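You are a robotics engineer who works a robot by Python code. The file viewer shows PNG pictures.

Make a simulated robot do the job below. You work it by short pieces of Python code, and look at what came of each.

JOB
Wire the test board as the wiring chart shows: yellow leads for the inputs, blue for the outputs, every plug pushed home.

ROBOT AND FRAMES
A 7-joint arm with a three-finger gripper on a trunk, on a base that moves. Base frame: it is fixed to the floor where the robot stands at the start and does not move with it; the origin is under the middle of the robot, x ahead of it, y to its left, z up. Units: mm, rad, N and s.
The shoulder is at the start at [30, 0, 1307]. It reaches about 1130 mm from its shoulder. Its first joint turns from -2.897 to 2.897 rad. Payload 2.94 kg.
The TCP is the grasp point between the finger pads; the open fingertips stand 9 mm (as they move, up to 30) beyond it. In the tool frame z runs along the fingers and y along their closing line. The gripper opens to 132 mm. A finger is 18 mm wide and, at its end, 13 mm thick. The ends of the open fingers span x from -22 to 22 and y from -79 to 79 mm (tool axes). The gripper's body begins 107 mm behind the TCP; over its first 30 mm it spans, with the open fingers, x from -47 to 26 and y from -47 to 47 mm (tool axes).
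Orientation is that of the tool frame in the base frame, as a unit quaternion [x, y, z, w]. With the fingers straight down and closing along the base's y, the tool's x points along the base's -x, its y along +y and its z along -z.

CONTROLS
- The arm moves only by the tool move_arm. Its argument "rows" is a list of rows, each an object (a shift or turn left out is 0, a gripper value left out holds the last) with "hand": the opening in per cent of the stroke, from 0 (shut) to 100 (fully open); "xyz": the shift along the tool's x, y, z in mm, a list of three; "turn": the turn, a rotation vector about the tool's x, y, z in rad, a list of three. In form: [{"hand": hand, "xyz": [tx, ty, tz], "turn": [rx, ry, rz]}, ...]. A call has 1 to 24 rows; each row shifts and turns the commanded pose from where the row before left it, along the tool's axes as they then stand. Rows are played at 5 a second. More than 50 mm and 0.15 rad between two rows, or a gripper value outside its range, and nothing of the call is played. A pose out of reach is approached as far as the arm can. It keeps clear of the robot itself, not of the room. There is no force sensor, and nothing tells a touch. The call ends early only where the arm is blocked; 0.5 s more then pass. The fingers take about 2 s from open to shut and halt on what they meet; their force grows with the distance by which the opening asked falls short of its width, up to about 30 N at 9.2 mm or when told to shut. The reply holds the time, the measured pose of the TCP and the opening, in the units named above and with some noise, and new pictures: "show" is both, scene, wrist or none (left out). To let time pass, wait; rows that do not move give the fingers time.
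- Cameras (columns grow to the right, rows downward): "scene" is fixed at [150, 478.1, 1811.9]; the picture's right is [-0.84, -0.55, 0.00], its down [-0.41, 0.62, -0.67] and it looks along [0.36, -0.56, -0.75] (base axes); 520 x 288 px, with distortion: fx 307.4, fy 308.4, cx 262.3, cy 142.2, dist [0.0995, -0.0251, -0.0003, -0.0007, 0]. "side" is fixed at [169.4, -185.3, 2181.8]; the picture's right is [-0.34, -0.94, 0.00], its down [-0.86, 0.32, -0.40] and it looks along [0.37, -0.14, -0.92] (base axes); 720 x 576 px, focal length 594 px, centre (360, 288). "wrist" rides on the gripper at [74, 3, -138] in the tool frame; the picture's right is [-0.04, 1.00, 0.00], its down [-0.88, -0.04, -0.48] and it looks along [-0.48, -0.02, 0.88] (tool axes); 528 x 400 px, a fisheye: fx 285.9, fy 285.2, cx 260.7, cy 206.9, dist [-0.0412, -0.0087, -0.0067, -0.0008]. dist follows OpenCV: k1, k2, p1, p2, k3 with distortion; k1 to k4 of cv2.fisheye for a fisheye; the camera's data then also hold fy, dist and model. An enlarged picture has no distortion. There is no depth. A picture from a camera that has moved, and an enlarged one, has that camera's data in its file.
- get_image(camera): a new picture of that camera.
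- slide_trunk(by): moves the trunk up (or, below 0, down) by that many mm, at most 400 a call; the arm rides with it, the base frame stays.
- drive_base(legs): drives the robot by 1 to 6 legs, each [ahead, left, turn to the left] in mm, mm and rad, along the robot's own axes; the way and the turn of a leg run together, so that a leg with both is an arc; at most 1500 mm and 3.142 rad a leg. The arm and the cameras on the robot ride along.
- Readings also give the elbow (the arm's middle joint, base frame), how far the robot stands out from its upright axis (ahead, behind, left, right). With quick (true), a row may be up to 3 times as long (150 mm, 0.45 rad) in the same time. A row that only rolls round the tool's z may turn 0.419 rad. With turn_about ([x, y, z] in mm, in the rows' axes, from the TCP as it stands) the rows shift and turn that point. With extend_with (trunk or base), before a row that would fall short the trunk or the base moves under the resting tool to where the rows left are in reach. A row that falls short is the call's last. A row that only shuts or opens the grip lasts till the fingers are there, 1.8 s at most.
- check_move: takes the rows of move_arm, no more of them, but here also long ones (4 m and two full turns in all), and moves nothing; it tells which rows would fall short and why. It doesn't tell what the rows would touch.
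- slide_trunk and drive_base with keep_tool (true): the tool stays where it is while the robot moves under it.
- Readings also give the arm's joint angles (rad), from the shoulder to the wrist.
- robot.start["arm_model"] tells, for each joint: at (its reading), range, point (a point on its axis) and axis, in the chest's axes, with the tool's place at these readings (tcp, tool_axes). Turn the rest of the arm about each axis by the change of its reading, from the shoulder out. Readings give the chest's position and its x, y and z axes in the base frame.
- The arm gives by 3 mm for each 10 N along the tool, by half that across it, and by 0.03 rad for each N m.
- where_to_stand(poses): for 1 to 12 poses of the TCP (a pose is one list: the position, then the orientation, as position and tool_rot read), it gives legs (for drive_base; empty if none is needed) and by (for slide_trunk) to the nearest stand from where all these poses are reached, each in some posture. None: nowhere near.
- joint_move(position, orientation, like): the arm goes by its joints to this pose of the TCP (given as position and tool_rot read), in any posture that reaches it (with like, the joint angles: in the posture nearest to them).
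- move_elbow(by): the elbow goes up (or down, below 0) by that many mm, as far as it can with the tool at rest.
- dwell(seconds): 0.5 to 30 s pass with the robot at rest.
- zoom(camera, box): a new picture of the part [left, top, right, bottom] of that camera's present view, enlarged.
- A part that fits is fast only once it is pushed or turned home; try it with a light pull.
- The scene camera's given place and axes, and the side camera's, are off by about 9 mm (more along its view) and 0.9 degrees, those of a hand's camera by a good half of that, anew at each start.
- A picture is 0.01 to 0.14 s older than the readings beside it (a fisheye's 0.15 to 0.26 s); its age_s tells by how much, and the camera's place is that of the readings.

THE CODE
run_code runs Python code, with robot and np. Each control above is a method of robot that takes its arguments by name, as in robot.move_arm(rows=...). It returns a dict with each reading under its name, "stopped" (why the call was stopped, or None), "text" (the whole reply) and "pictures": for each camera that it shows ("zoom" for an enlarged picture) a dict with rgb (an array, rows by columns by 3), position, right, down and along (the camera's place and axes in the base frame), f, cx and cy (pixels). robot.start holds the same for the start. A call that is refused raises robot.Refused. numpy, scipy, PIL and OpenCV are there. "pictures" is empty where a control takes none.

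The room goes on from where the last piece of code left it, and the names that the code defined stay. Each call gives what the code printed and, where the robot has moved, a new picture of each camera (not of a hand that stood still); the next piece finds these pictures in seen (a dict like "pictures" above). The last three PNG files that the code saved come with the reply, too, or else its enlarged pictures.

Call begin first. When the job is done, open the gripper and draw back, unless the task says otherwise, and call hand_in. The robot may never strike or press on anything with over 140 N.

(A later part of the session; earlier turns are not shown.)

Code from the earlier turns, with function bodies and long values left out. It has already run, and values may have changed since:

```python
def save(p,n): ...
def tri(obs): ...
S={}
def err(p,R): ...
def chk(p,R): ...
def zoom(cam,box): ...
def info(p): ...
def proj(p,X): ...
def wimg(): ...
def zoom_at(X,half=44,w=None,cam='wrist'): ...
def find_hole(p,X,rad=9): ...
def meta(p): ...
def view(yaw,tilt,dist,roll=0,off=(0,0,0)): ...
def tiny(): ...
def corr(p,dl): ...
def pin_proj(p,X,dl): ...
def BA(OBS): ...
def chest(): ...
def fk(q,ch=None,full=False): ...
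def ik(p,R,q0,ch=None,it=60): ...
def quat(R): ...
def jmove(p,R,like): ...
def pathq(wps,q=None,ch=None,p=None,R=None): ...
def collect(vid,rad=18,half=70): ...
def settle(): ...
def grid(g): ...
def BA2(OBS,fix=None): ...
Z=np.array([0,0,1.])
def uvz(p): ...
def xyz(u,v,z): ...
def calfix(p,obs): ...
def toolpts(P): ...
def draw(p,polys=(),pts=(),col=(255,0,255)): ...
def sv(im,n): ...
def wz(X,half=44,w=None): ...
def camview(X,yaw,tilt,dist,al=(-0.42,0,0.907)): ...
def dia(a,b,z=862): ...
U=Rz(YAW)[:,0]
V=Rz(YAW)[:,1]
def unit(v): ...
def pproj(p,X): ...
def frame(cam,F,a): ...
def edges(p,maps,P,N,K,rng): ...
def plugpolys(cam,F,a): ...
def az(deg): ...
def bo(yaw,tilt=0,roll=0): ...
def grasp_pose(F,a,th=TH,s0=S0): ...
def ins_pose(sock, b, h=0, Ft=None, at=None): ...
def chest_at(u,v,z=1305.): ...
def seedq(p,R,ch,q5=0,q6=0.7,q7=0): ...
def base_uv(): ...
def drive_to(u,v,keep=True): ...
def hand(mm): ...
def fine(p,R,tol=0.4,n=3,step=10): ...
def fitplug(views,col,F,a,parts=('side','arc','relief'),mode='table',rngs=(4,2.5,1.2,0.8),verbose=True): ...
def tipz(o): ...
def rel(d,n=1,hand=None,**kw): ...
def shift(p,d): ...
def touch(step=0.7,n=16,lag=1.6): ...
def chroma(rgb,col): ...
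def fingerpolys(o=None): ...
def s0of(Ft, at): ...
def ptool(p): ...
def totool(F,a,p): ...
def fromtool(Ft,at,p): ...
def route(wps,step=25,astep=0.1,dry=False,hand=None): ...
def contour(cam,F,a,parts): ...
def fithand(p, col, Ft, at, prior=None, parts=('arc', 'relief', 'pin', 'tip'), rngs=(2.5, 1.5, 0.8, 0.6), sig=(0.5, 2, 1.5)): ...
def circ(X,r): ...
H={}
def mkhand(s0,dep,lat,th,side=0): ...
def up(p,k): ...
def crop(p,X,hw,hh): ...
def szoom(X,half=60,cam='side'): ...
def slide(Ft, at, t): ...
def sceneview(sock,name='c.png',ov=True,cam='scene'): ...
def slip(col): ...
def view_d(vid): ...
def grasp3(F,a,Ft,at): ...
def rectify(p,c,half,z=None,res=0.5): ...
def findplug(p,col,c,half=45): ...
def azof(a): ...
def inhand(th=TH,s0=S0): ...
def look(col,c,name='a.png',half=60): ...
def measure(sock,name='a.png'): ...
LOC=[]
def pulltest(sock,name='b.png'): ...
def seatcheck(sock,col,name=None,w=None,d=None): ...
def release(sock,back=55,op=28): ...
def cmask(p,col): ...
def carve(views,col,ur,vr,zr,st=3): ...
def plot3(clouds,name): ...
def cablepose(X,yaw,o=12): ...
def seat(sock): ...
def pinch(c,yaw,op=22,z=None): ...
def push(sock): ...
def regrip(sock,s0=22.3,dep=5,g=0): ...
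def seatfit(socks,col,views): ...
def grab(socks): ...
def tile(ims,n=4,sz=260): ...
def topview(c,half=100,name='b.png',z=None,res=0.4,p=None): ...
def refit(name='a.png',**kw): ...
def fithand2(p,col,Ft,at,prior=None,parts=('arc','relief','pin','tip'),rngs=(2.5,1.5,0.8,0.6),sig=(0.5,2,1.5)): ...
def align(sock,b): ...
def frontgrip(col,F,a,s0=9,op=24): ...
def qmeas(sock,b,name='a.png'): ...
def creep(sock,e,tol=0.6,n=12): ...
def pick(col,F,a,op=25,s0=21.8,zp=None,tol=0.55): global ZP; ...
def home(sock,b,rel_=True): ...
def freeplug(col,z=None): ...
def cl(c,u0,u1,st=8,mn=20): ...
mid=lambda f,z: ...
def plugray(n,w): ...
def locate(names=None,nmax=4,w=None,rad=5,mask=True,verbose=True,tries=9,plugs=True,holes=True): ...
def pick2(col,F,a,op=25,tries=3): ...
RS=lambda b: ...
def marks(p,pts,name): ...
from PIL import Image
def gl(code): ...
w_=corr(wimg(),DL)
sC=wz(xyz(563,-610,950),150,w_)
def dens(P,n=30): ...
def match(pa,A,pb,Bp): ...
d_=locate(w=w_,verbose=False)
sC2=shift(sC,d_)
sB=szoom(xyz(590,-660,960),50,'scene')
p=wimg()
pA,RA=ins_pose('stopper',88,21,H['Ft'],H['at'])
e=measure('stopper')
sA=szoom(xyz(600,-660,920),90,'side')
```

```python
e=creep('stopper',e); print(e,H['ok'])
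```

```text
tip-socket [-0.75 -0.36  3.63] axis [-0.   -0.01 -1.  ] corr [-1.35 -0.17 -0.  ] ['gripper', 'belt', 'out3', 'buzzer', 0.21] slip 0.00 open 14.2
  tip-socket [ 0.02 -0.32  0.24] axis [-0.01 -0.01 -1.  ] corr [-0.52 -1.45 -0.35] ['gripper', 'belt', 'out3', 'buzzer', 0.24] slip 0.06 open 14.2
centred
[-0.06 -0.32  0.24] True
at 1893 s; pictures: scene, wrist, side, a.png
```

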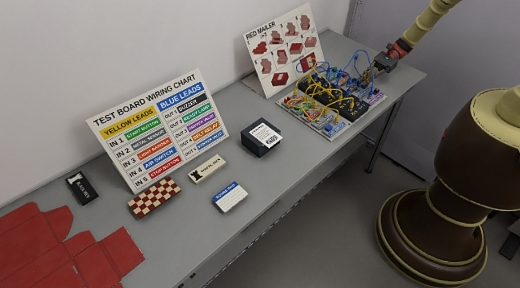

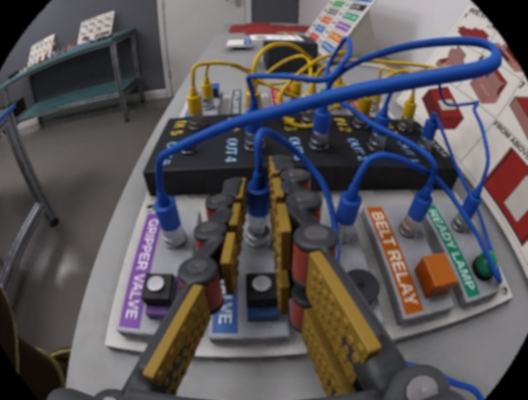

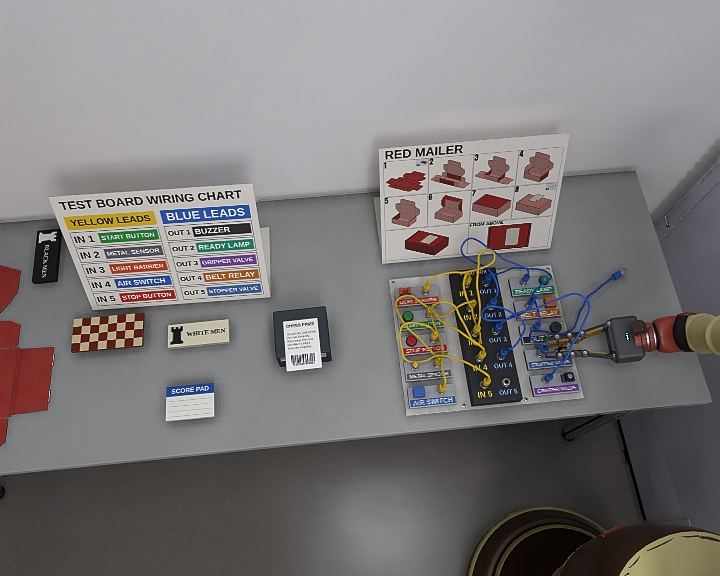

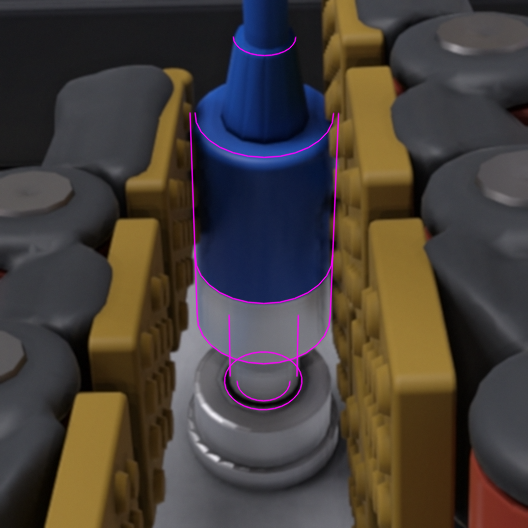

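```python
r=home('stopper',88,rel_=False); print(r,H['cmd'],H['seat'])
```

```text
cmd -3.5 depth -2.03 fwd -0.04 side 0.06 tilt -0.40 slip 0.04 open 14.2 ['gripper', 'belt', 'out3', 'buzzer', 0.23]
cmd -11.0 depth -6.59 fwd 0.10 side -0.17 tilt 0.07 slip 0.04 open 14.2 ['out5', 'belt', 'gripper', 'out3', 0.2]
cmd -16.0 depth -10.73 fwd 0.10 side 0.11 tilt 0.30 slip 0.04 open 14.2 ['out5', 'belt', 'gripper', 'out3', 0.26]
True -16.0 [  1.8   -1.23 -10.72]
at 1896 s; pictures: scene, wrist, side, a.png
```

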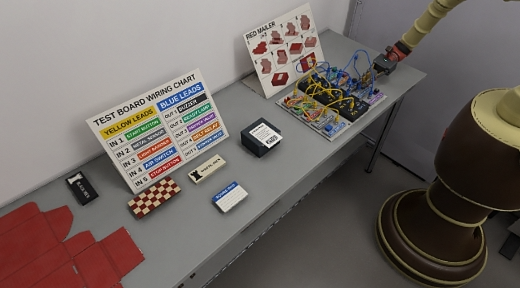

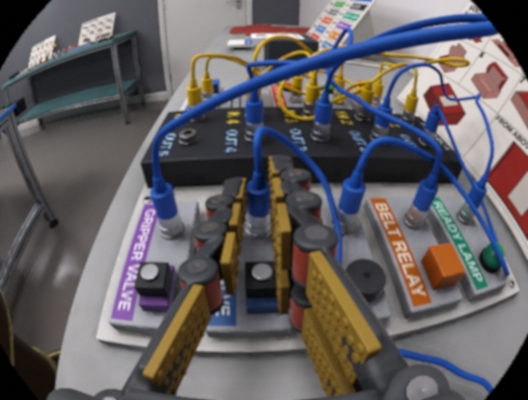

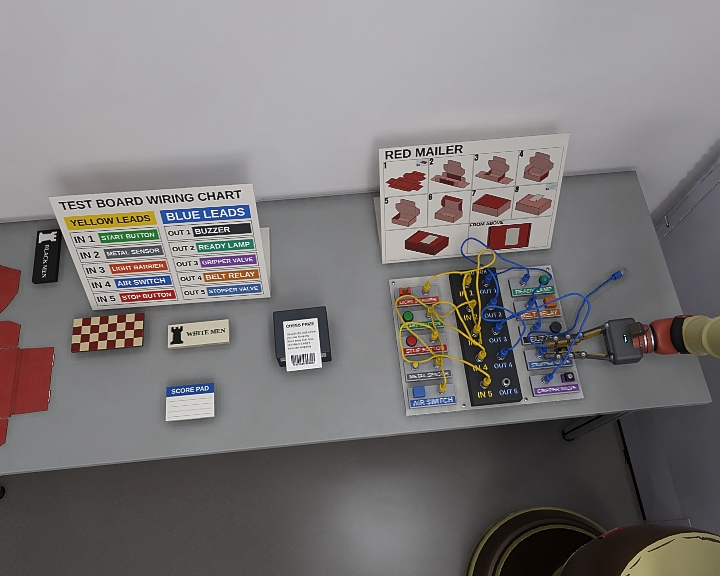

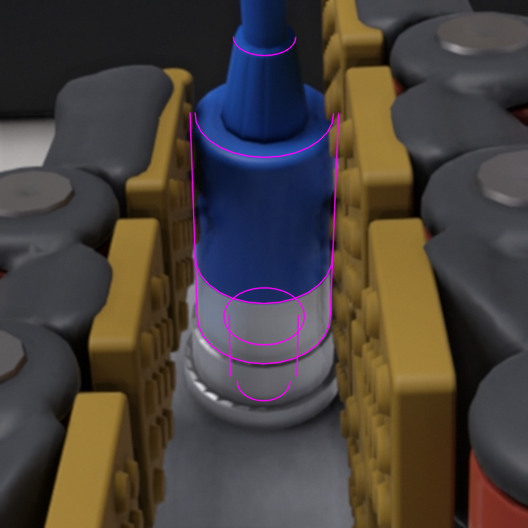

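```python
rel(Z*max(0,-H['cmd']-12.5),2); r=release('stopper',back=55,op=25); print(r, uvz(S['p']))
route([(xyz(559,-750,940),S['R'])],step=12); settle()
sA=szoom(xyz(620,-680,900),100,'side'); save(sA,'b.png')
p=wimg(); Image.fromarray(p['rgb']).resize((1056,800),Image.LANCZOS).save('w.png')
```

```text
stopper collar gap -0.01 ['out5', 'belt', 'gripper', 'out3', 0.2]
-0.008972859000016166 [ 558.01 -662.9   926.2 ]
path: ik err 0.0000 margins [2.08 1.4  0.84 1.15 1.75 0.45 2.59] min|q6| 1.51 end [0.78 0.66 0.78 1.19 1.06 1.56 0.41]
at [ 558.86 -749.53  937.7 ] err [ 0.14 -0.47  2.3 ] [0. 0. 0.] open 25.1 q [0.78 0.66 0.78 1.2  1.06 1.55 0.4 ]
at 1903 s; pictures: scene, wrist, side, c.png, b.png, w.png
```

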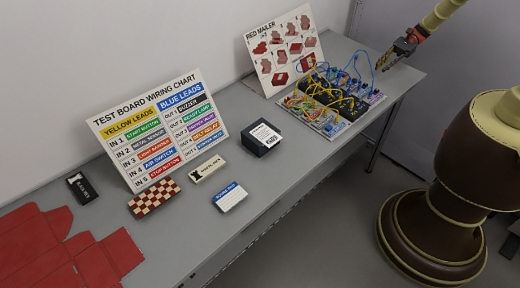

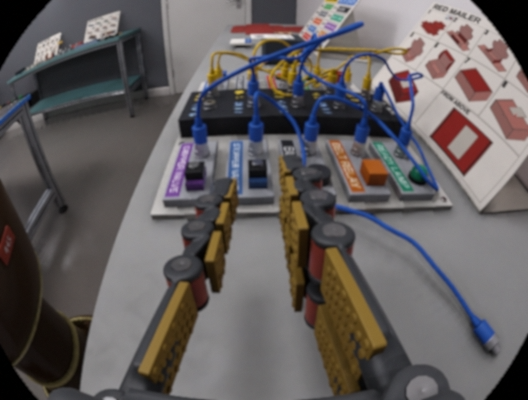

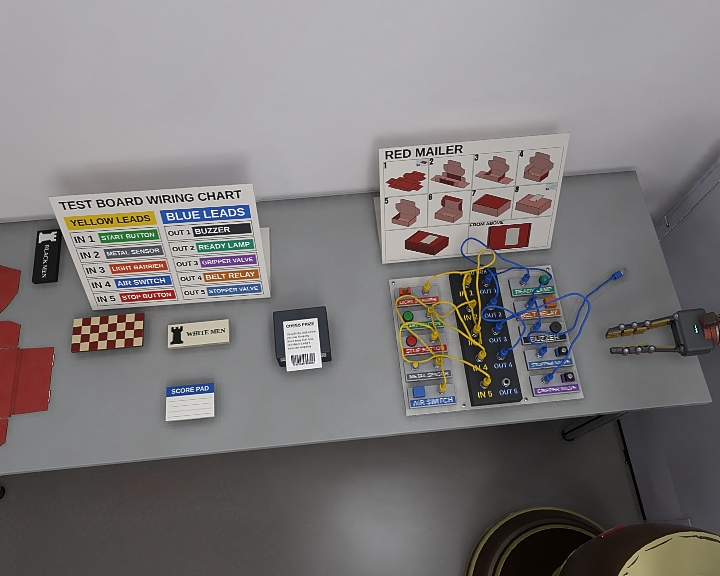

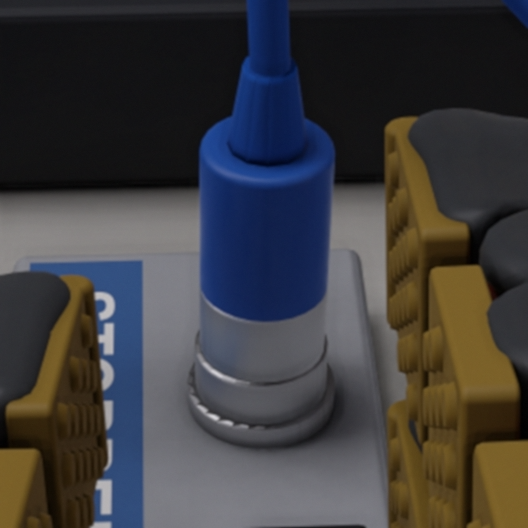

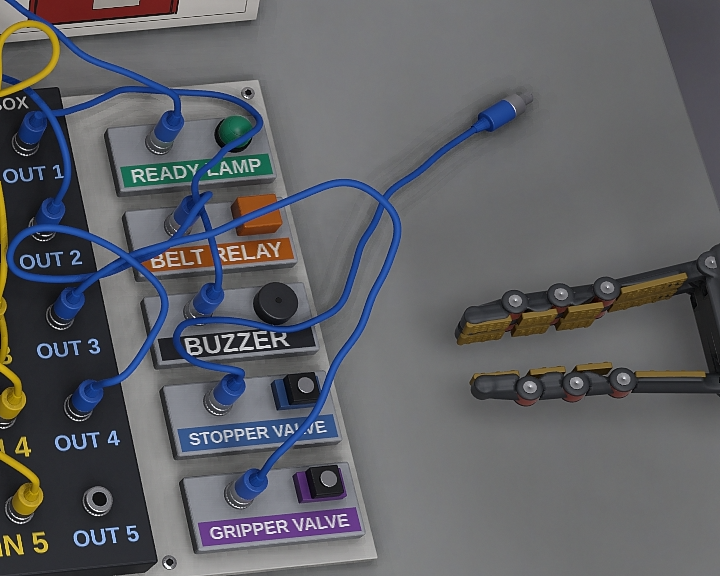

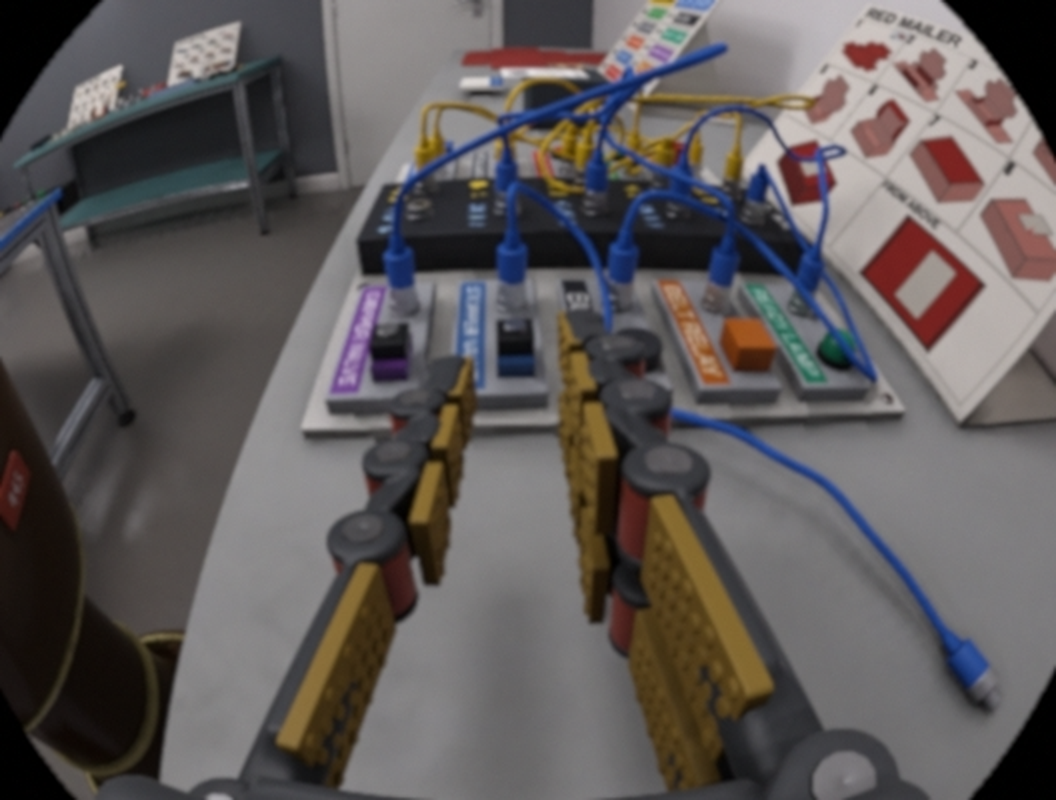

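```python
wps=[(xyz(590,-780,1030),bo(-88,-55)),(xyz(680,-810,1020),bo(-70,-15)),(xyz(725,-812,935),bo(-55,15))]
Q=route(wps,dry=True)
print(min(uvz(x)[1] for q_ in Q for x in fk(q_[:7],None,True)[2][[3,5,6]]))
if Q[:,7].max()<1e-3: route(wps,step=20,hand=hand(25)); settle()
topview((720,-800),90,'b.png')
F,a=look('b',(728,-812)); print(uvz(F),azof(a))
```

```text
path: ik err 0.0000 margins [2.09 1.46 0.9  1.01 1.86 0.49 1.88] min|q6| 0.73 end [ 0.33  0.48  0.7   1.1  -0.31  0.73  1.13]
-1009.6180376769929
path: ik err 0.0000 margins [2.09 1.46 0.9  1.01 1.86 0.49 1.88] min|q6| 0.73 end [ 0.33  0.48  0.7   1.1  -0.31  0.73  1.13]
at [ 725.83 -812.33  934.5 ] err [-0.83  0.33  0.5 ] [ 0.02 -0.35  0.07] open 25.1 q [ 0.33  0.49  0.68  1.11 -0.31  0.72  1.13]
fit [ 754.47 -838.26  856.  ] az -65.6 el 0.0 n 35 med res 0.03
[ 754.47 -838.26  856.  ] -65.62556707174288
at 1908 s; pictures: scene, wrist, side, b.png, a.png
```

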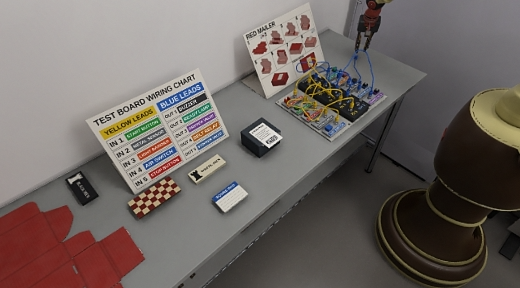

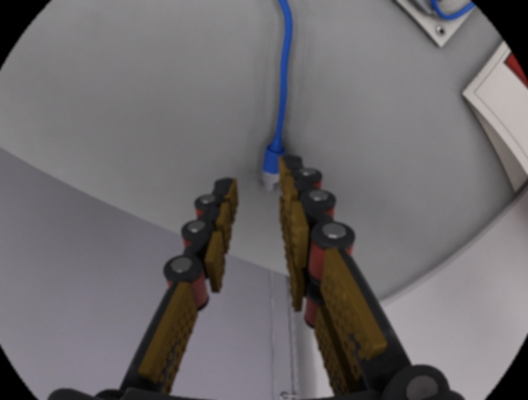

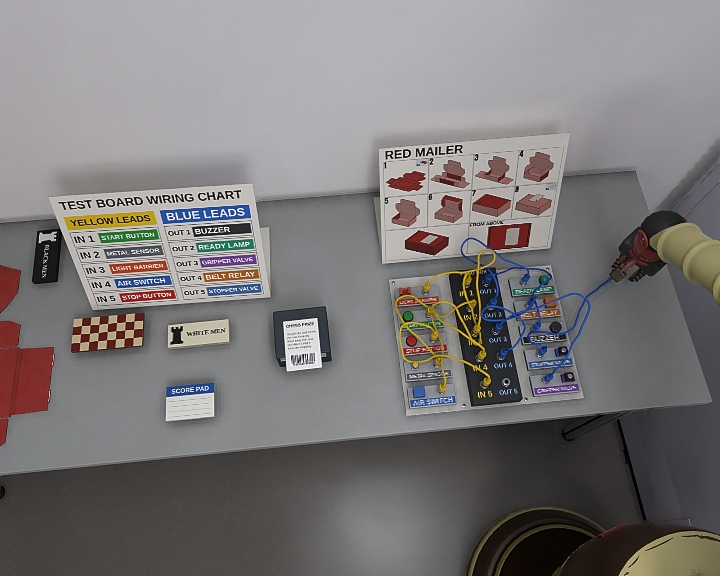

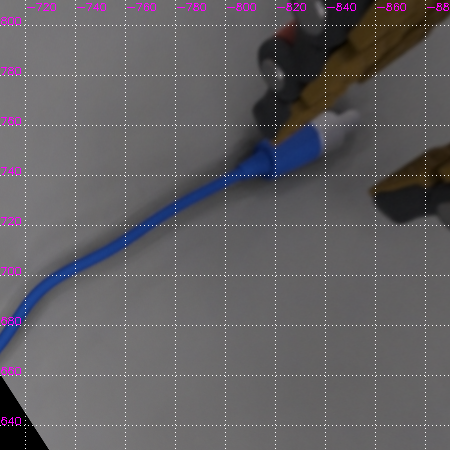

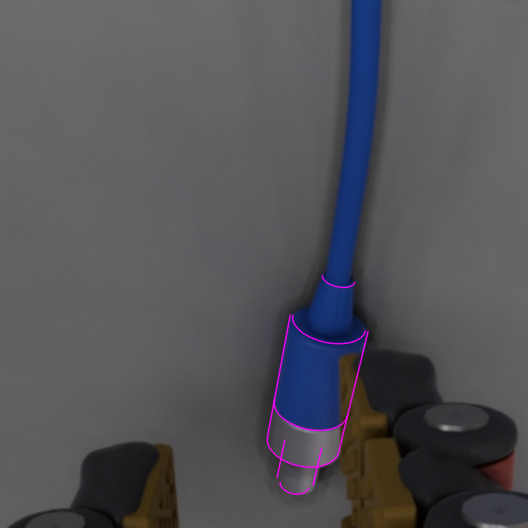

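```python
pick('b',F,a,op=25,s0=22.2,tol=0.6)
```

```text
path: ik err 0.0000 margins [2.54 1.47 0.99 0.98 2.53 1.23 1.67] min|q6| 0.75 end [ 0.32  0.59  0.66  1.02 -0.33  0.78  1.33]
at [ 738.66 -811.26  914.  ] err [ 1.59  0.76 -0.39] [-0.17  0.26 -0.16] open 25.1 q [ 0.32  0.57  0.67  1.04 -0.34  0.76  1.33]
before closing [22.01  1.9  -0.84] z 884.4
hand: s0,depth,lat [21.43  3.5  -0.74] theta 15.4 side -0.7 score 0.74 open 14.7
at 1915 s; pictures: scene, wrist, side, a.png, b.png
```

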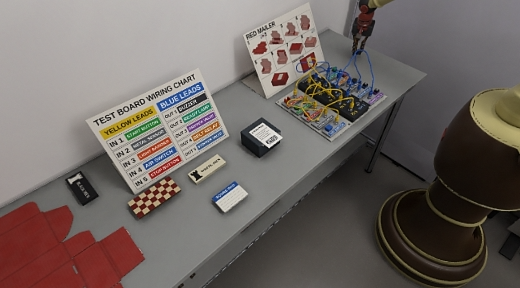

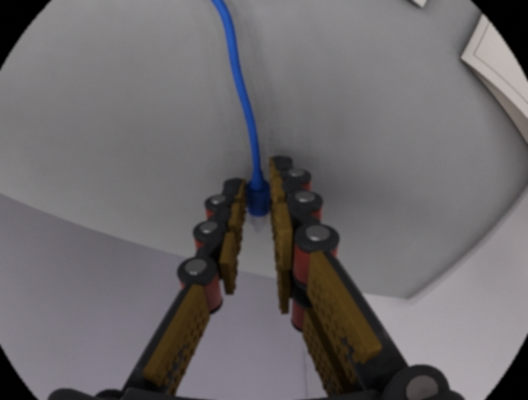

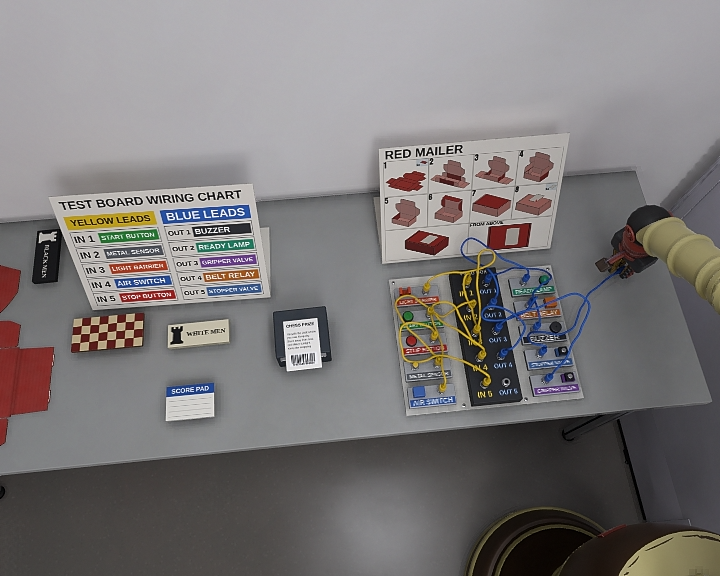

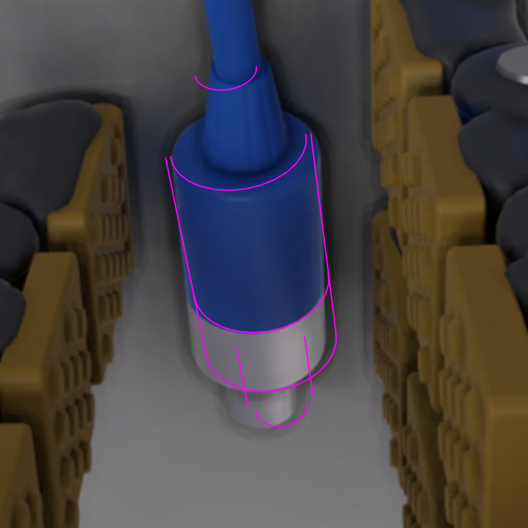

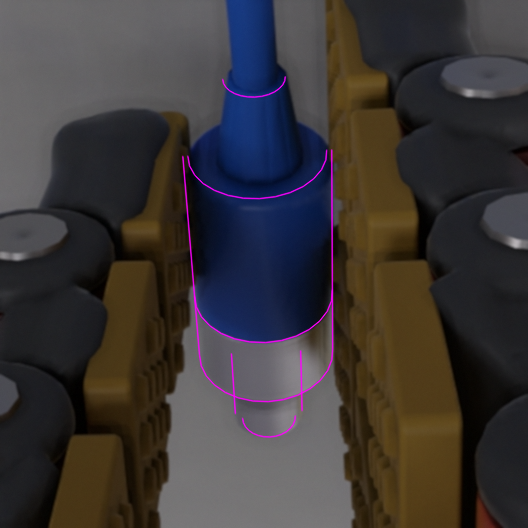

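```python
wps=[(xyz(700,-800,955),bo(-70,0)),(xyz(600,-780,985),bo(-88,-45)),(xyz(500,-750,990),bo(-108,-75))]
Q=route(wps,dry=True)
print(min(uvz(x)[1] for q_ in Q for x in fk(q_[:7],None,True)[2][[3,5,6]]))
if Q[:,7].max()<1e-3: route(wps,step=14,astep=0.07); settle()
sA=szoom(xyz(560,-640,920),100,'side'); save(sA,'a.png'); sB=szoom(xyz(540,-640,950),55,'scene'); save(sB,'b.png')
```

```text
path: ik err 0.0000 margins [1.98 1.49 0.74 1.01 1.65 0.58 1.76] min|q6| 0.81 end [0.88 0.34 0.92 1.51 1.21 1.43 0.35]
-998.191928408831
path: ik err 0.0000 margins [1.98 1.49 0.74 1.01 1.65 0.58 1.76] min|q6| 0.81 end [0.88 0.34 0.92 1.51 1.21 1.43 0.35]
at [ 500.36 -749.46  990.3 ] err [-0.36 -0.54 -0.3 ] [-0.29 -0.01  0.03] open 14.7 q [0.88 0.34 0.91 1.52 1.21 1.43 0.35]
at 1922 s; pictures: scene, wrist, side, a.png, b.png
```

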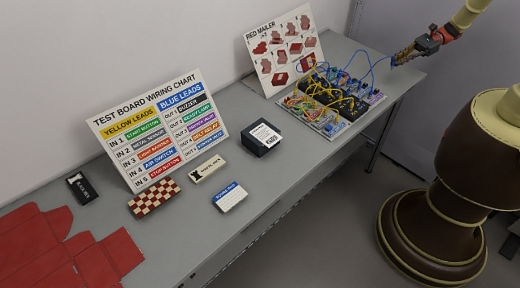

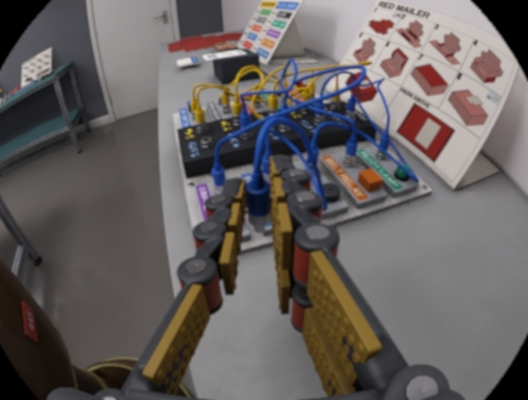

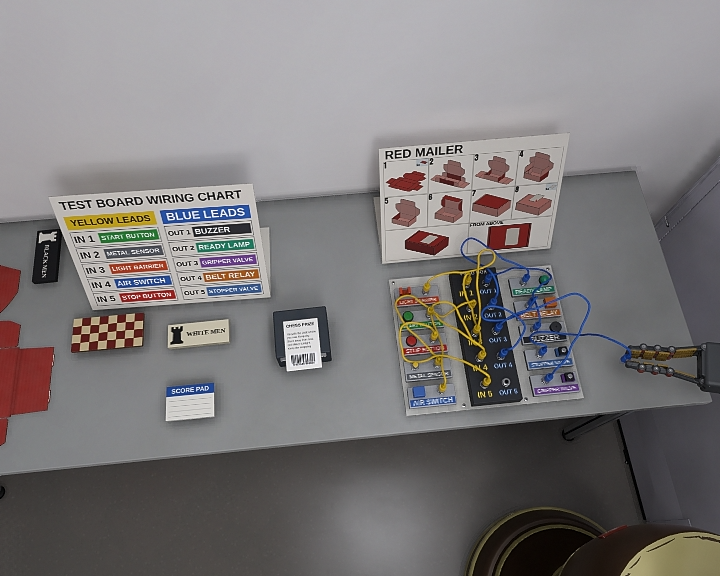

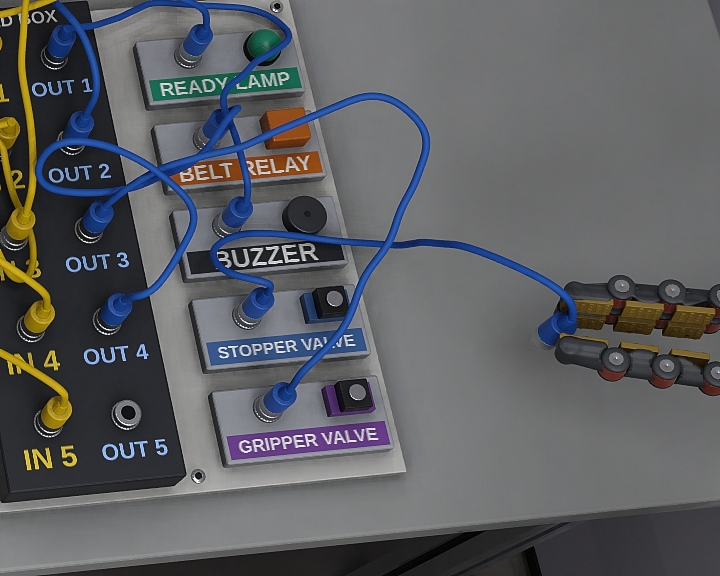

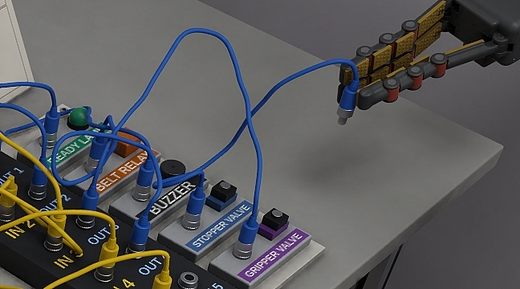

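```python
wps=[(xyz(435,-690,980),bo(-120,-75))]
Q=route(wps,dry=True)
if Q[:,7].max()<1e-3: route(wps,step=12,astep=0.06); settle()
# check the kept pose and the later path from the new stand
cp,cR=chest(); 
for (u_,v_) in ((-60,-570),(-105,-420)):
    b0=base_uv(); ch=(cp+(u_-b0[0])*U+(v_-b0[1])*V,cR); q_,e_=ik(S['p'],S['R'],S['q'],ch); print(u_,v_,q_,e_)
pA,RA=ins_pose('out5',12,21,H['Ft'],H['at']); pB,RB=ins_pose('out5',12,0,H['Ft'],H['at'])
wps2=[(xyz(410,-600,975),bo(-145,-75)),(xyz(425,-510,965),bo(-168,-75)),(pA,RA),(pB,RB)]
Q=pathq(wps2,q=q_,ch=ch); print(Q[::2].round(2))
```

```text
path: ik err 0.0001 margins [1.98 1.59 0.58 0.76 1.4  0.64 2.75] min|q6| 1.32 end [0.87 0.13 1.08 1.8  1.47 1.32 0.14]
path: ik err 0.0001 margins [1.98 1.59 0.58 0.76 1.4  0.64 2.75] min|q6| 1.32 end [0.87 0.13 1.08 1.8  1.47 1.32 0.14]
at [ 435.55 -689.71  978.3 ] err [-0.55 -0.29  1.7 ] [ 0.19 -0.01 -0.05] open 14.7 q [0.87 0.12 1.07 1.81 1.46 1.32 0.14]
-60 -570 [1.09 0.35 0.93 1.5  1.21 1.42 0.35] 1.1354983425018952e-05
-105 -420 [1.2  0.65 0.74 1.14 1.1  1.57 0.55] 1.854208142752733e-05
[[1.2  0.56 0.8  1.24 1.17 1.5  0.51 0.  ]
 [1.19 0.4  0.91 1.43 1.35 1.38 0.41 0.  ]
 [1.17 0.25 1.01 1.6  1.57 1.3  0.29 0.  ]
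 [1.08 0.15 1.09 1.72 1.84 1.26 0.18 0.  ]
 [0.93 0.06 1.17 1.82 2.18 1.26 0.07 0.  ]
 [0.7  0.11 1.2  1.74 2.49 1.23 0.05 0.  ]]
at 1925 s; pictures: scene, wrist, side
```

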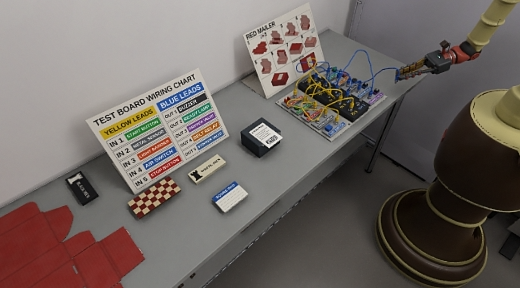

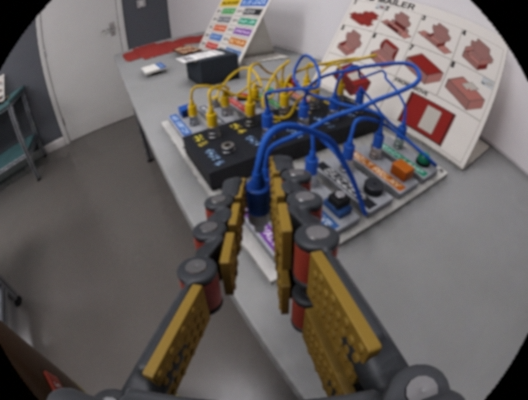

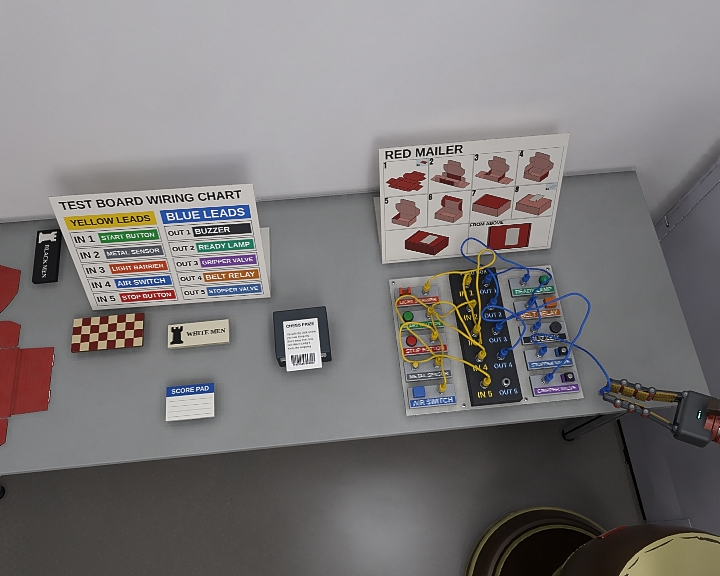

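```python
drive_to(-105,-345,keep=True); settle(); print(S['r']['stopped'])
Q=route(wps2,dry=True); print(Q[::2].round(2))
```

```text
base [-108.58 -347.08] tool [ 436.54 -690.39  978.9 ] [1.26 0.8  0.61 1.01 1.05 1.66 0.62]
None
path: ik err 0.0001 margins [1.59 1.35 0.53 0.76 0.55 0.43 2.42] min|q6| 1.21 end [0.88 0.24 1.13 1.66 2.31 1.23 0.07]
[[1.26 0.71 0.68 1.11 1.11 1.57 0.58 0.  ]
 [1.27 0.53 0.8  1.31 1.27 1.43 0.48 0.  ]
 [1.26 0.38 0.9  1.5  1.46 1.33 0.37 0.  ]
 [1.19 0.26 0.99 1.64 1.71 1.27 0.25 0.  ]
 [1.08 0.16 1.08 1.75 2.01 1.24 0.14 0.  ]
 [0.88 0.19 1.11 1.7  2.3  1.21 0.09 0.  ]]
at 1934 s; pictures: scene, wrist, side
```

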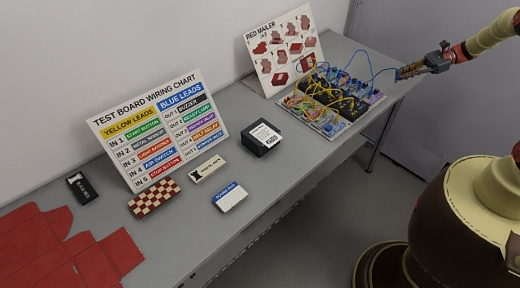

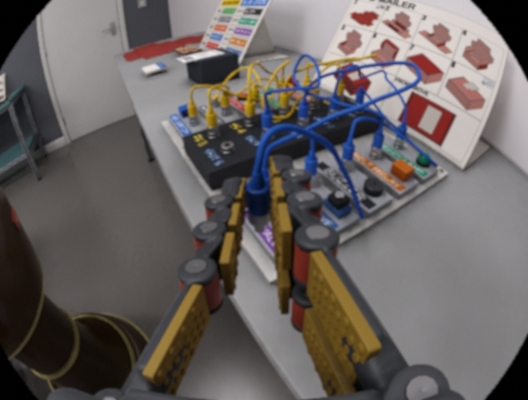

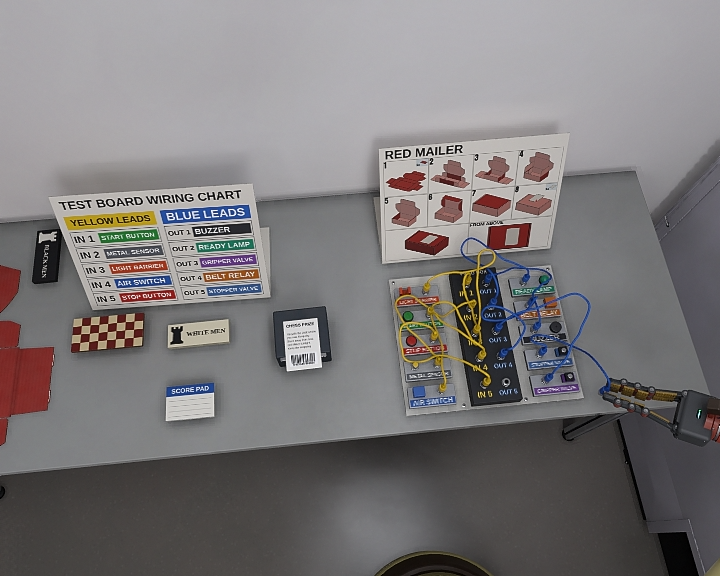

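```python
route([(xyz(420,-620,975),bo(-140,-75)),(xyz(425,-560,970),bo(-156,-75))],step=10,astep=0.05); settle()
sA=szoom(xyz(540,-570,920),80,'side'); save(sA,'a.png'); sB=szoom(xyz(530,-580,950),45,'scene'); save(sB,'b.png')
p=wimg(); Image.fromarray(p['rgb']).resize((1056,800),Image.LANCZOS).save('w.png')
```

```text
path: ik err 0.0000 margins [1.6  1.35 0.66 0.92 1.09 0.43 2.42] min|q6| 1.25 end [1.16 0.25 1.   1.65 1.77 1.25 0.24]
at [ 424.91 -559.86  969.9 ] err [ 0.09 -0.14  0.1 ] [ 0.04 -0.08  0.16] open 14.7 q [1.17 0.26 0.99 1.66 1.77 1.26 0.24]
at 1938 s; pictures: scene, wrist, side, a.png, b.png, w.png
```

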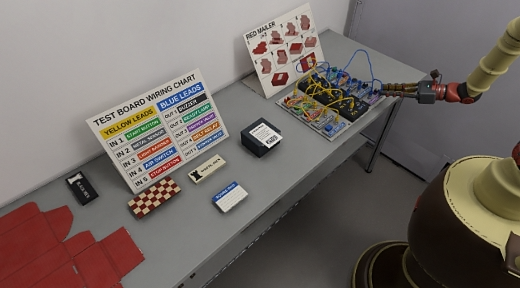

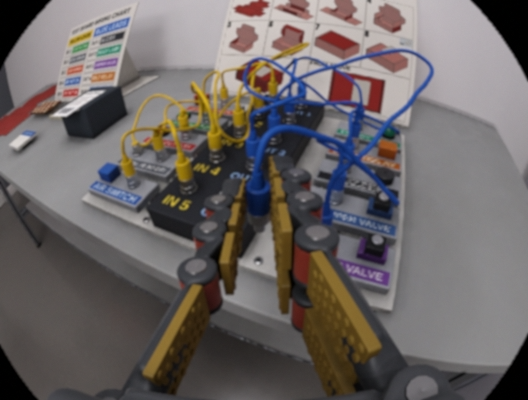

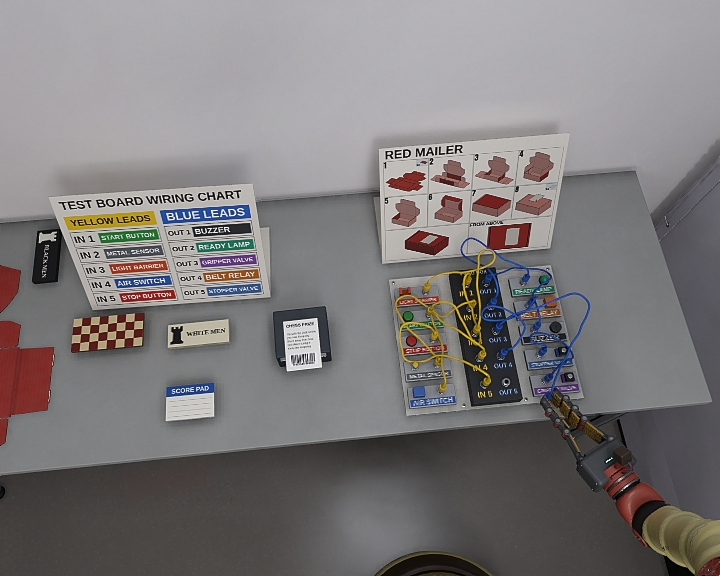

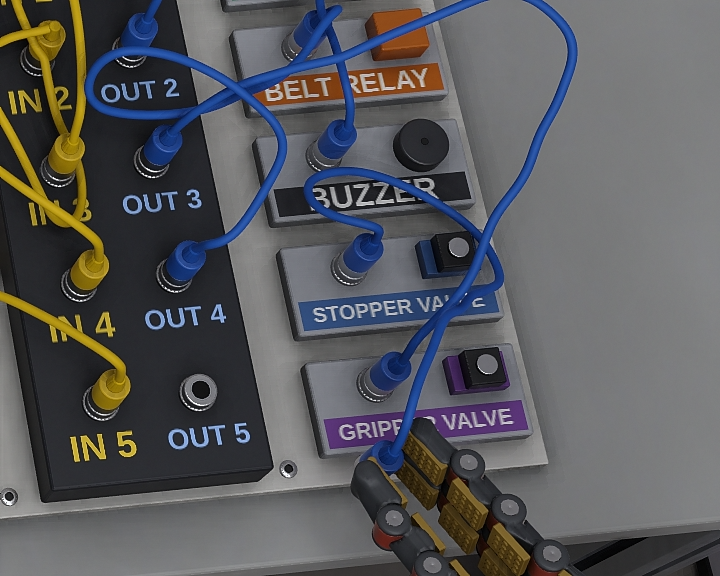

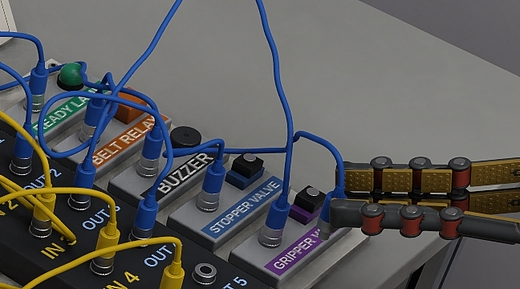

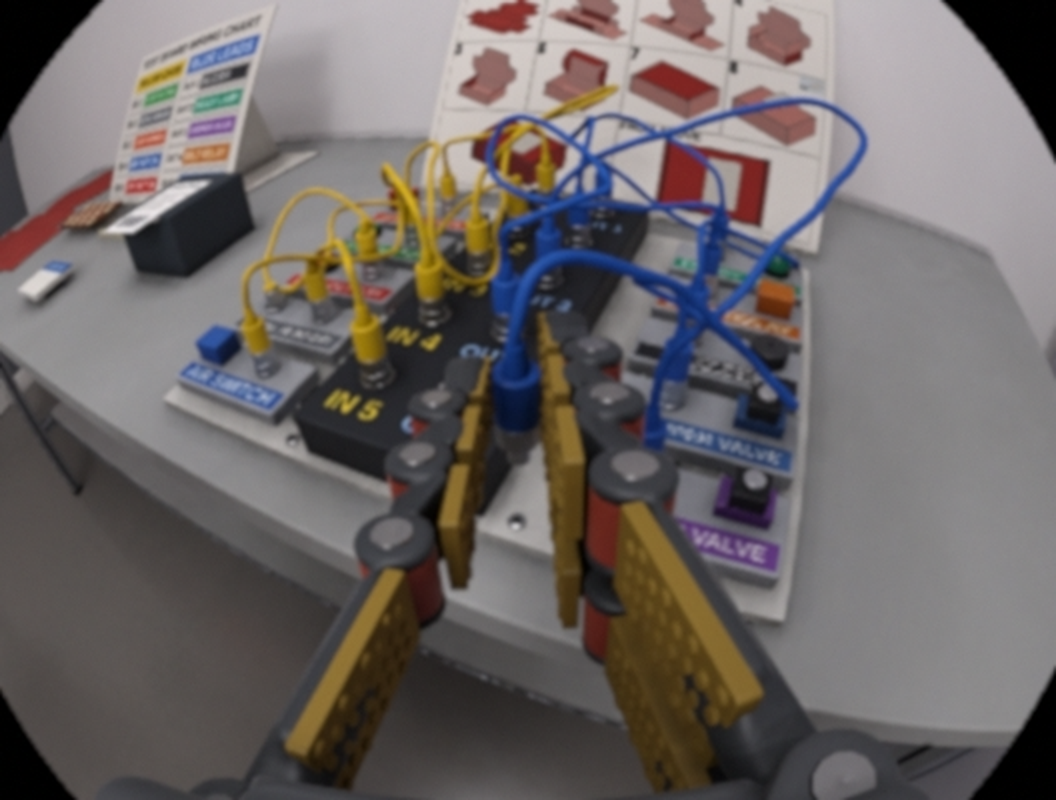

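```python
pA,RA=ins_pose('out5',14,21,H['Ft'],H['at'])
route([(xyz(445,-515,962),RA),(pA+Z*4,RA),(pA,RA)],step=8,astep=0.05); settle()
refit('c.png')
e=measure('out5'); print(e)
sA=szoom(xyz(540,-570,920),80,'side'); save(sA,'b.png')
```

```text
path: ik err 0.0001 margins [1.77 1.64 0.57 0.82 0.62 0.78 2.83] min|q6| 1.21 end [0.9  0.22 1.08 1.69 2.24 1.21 0.1 ]
at [ 477.86 -494.29  947.7 ] err [-0.06 -1.06  0.11] [-0.09  0.3   0.56] open 14.7 q [0.9  0.24 1.08 1.7  2.25 1.23 0.09]
hand: s0,depth,lat [21.24  3.5  -0.46] theta 14.7 side -1.1 score 0.92 open 14.7
  tip-socket [ 0.06  1.49 10.54] axis [-0.01  0.01 -1.  ] corr [-1.7  -1.06 -0.77] ['out5', 'gripper', 'air', 'belt', 0.15] slip -0.01 open 14.7
[ 0.43  1.43 10.54]
at 1941 s; pictures: scene, wrist, side, c.png, a.png, b.png
```

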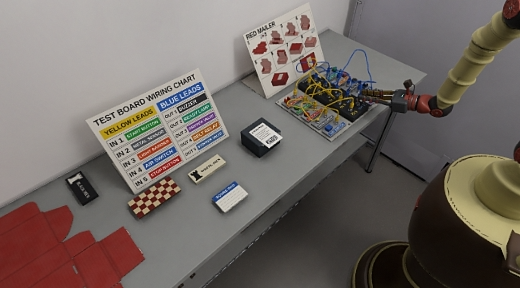

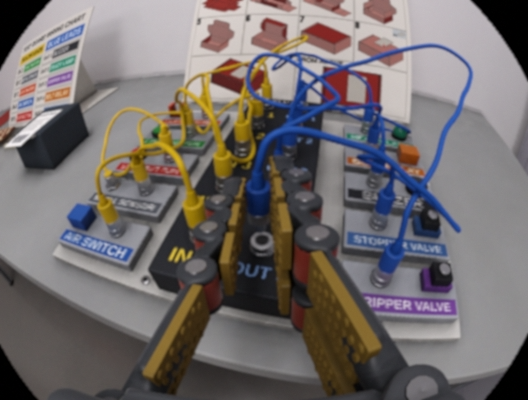

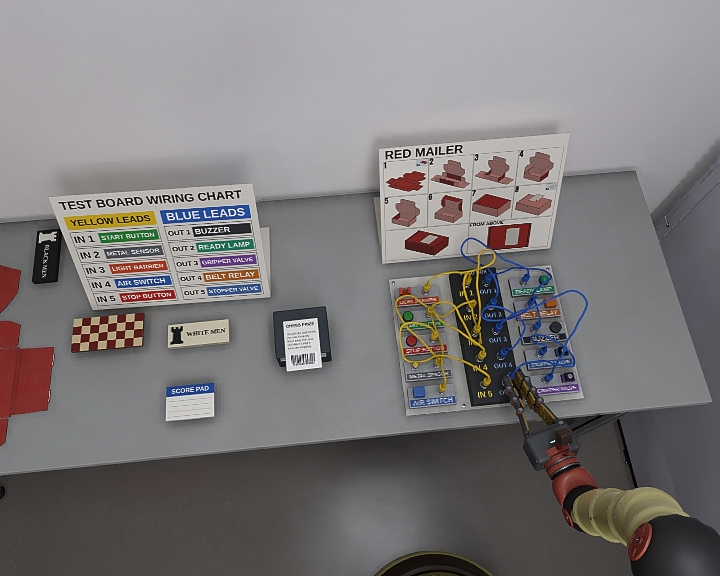

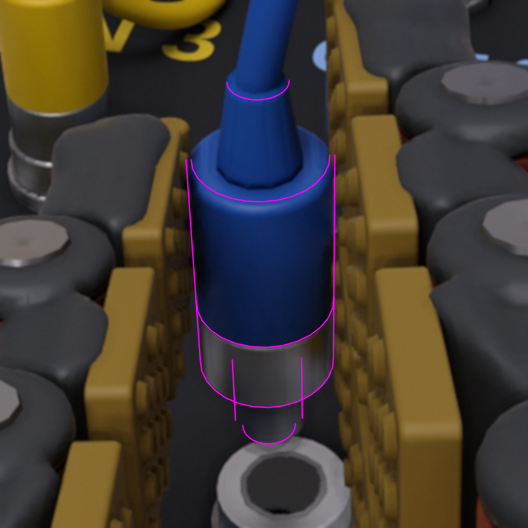

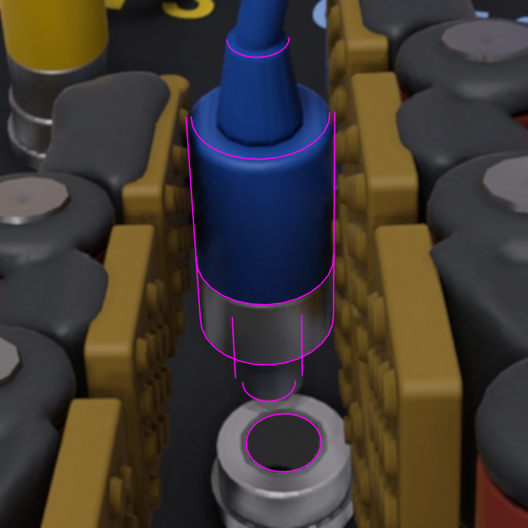

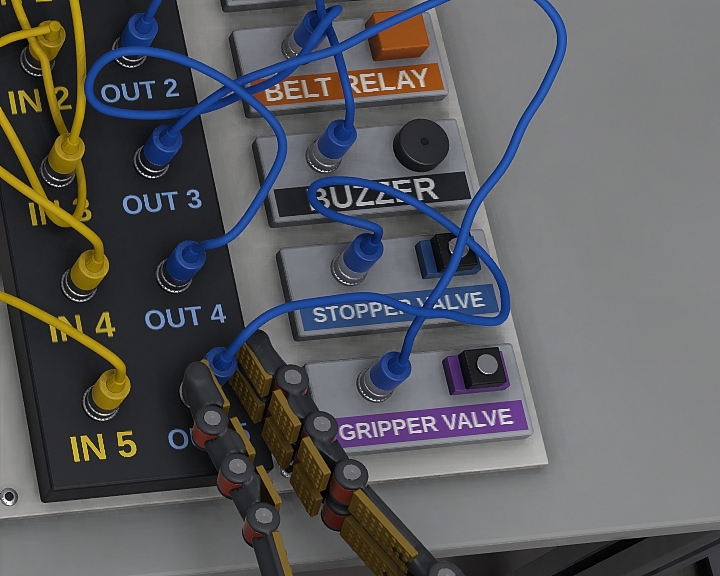

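```python
e=creep('out5',e); print(e,H['ok'])
```

```text
tip-socket [-0.18  0.68  2.59] axis [-0.01  0.01 -1.  ] corr [-2.22 -0.67  0.4 ] ['gripper', 'air', 0.14] slip -0.01 open 14.7
  tip-socket [-0.5  -0.48  1.33] axis [-0.01  0.01 -1.  ] corr [-1.31 -0.24 -0.07] ['in5', 'gripper', 'air', 0.06] slip -0.01 open 14.7
  tip-socket [ 0.49 -0.33  0.72] axis [-0.01  0.01 -1.  ] corr [-1.22 -0.61  0.  ] ['in5', 'gripper', 'air', 0.06] slip -0.01 open 14.7
centred
[ 0.39 -0.44  0.72] True
at 1945 s; pictures: scene, wrist, side, a.png
```

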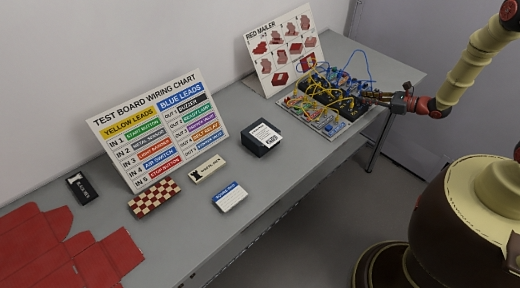

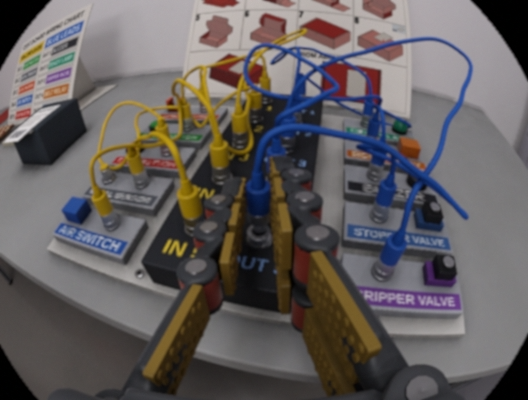

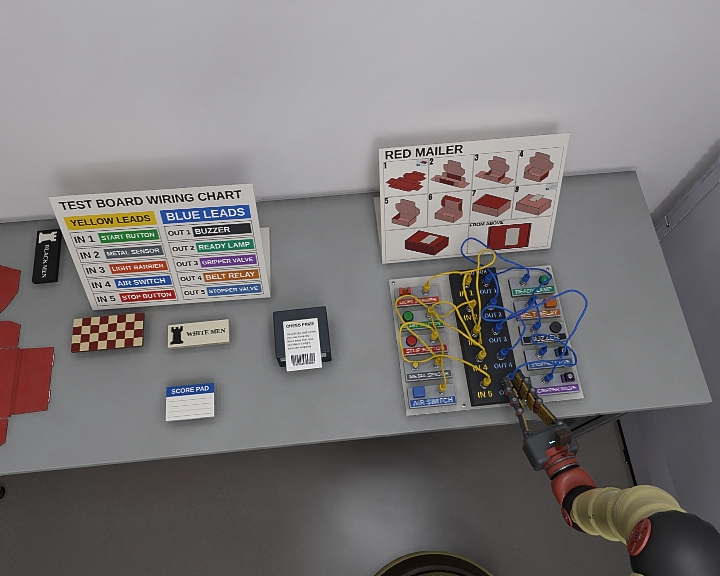

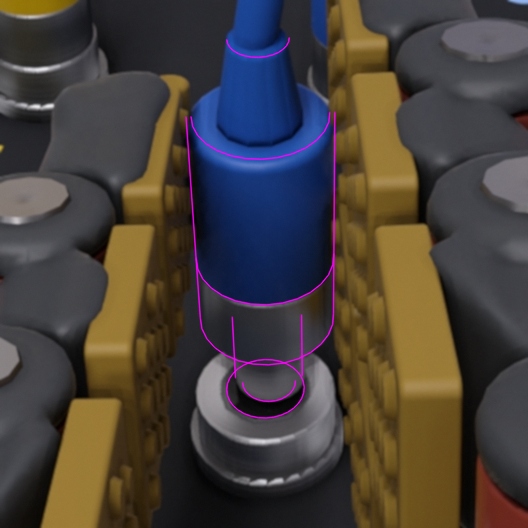

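```python
r=home('out5',14,rel_=False); print(r,H['cmd'])
```

```text
cmd -3.5 depth -2.10 fwd 0.49 side -0.10 tilt -0.21 slip 0.21 open 14.7 ['in5', 'gripper', 'air', 0.21]
cmd -11.0 depth -6.50 fwd 0.42 side -0.10 tilt 0.24 slip 0.21 open 14.7 ['in5', 'gripper', 'air', 'buzzer', 0.2]
cmd -16.0 depth -10.40 fwd 0.31 side -0.04 tilt 0.49 slip 0.17 open 14.7 ['in5', 'gripper', 'air', 'buzzer', 0.2]
True -16.0
at 1948 s; pictures: scene, wrist, side, a.png
```

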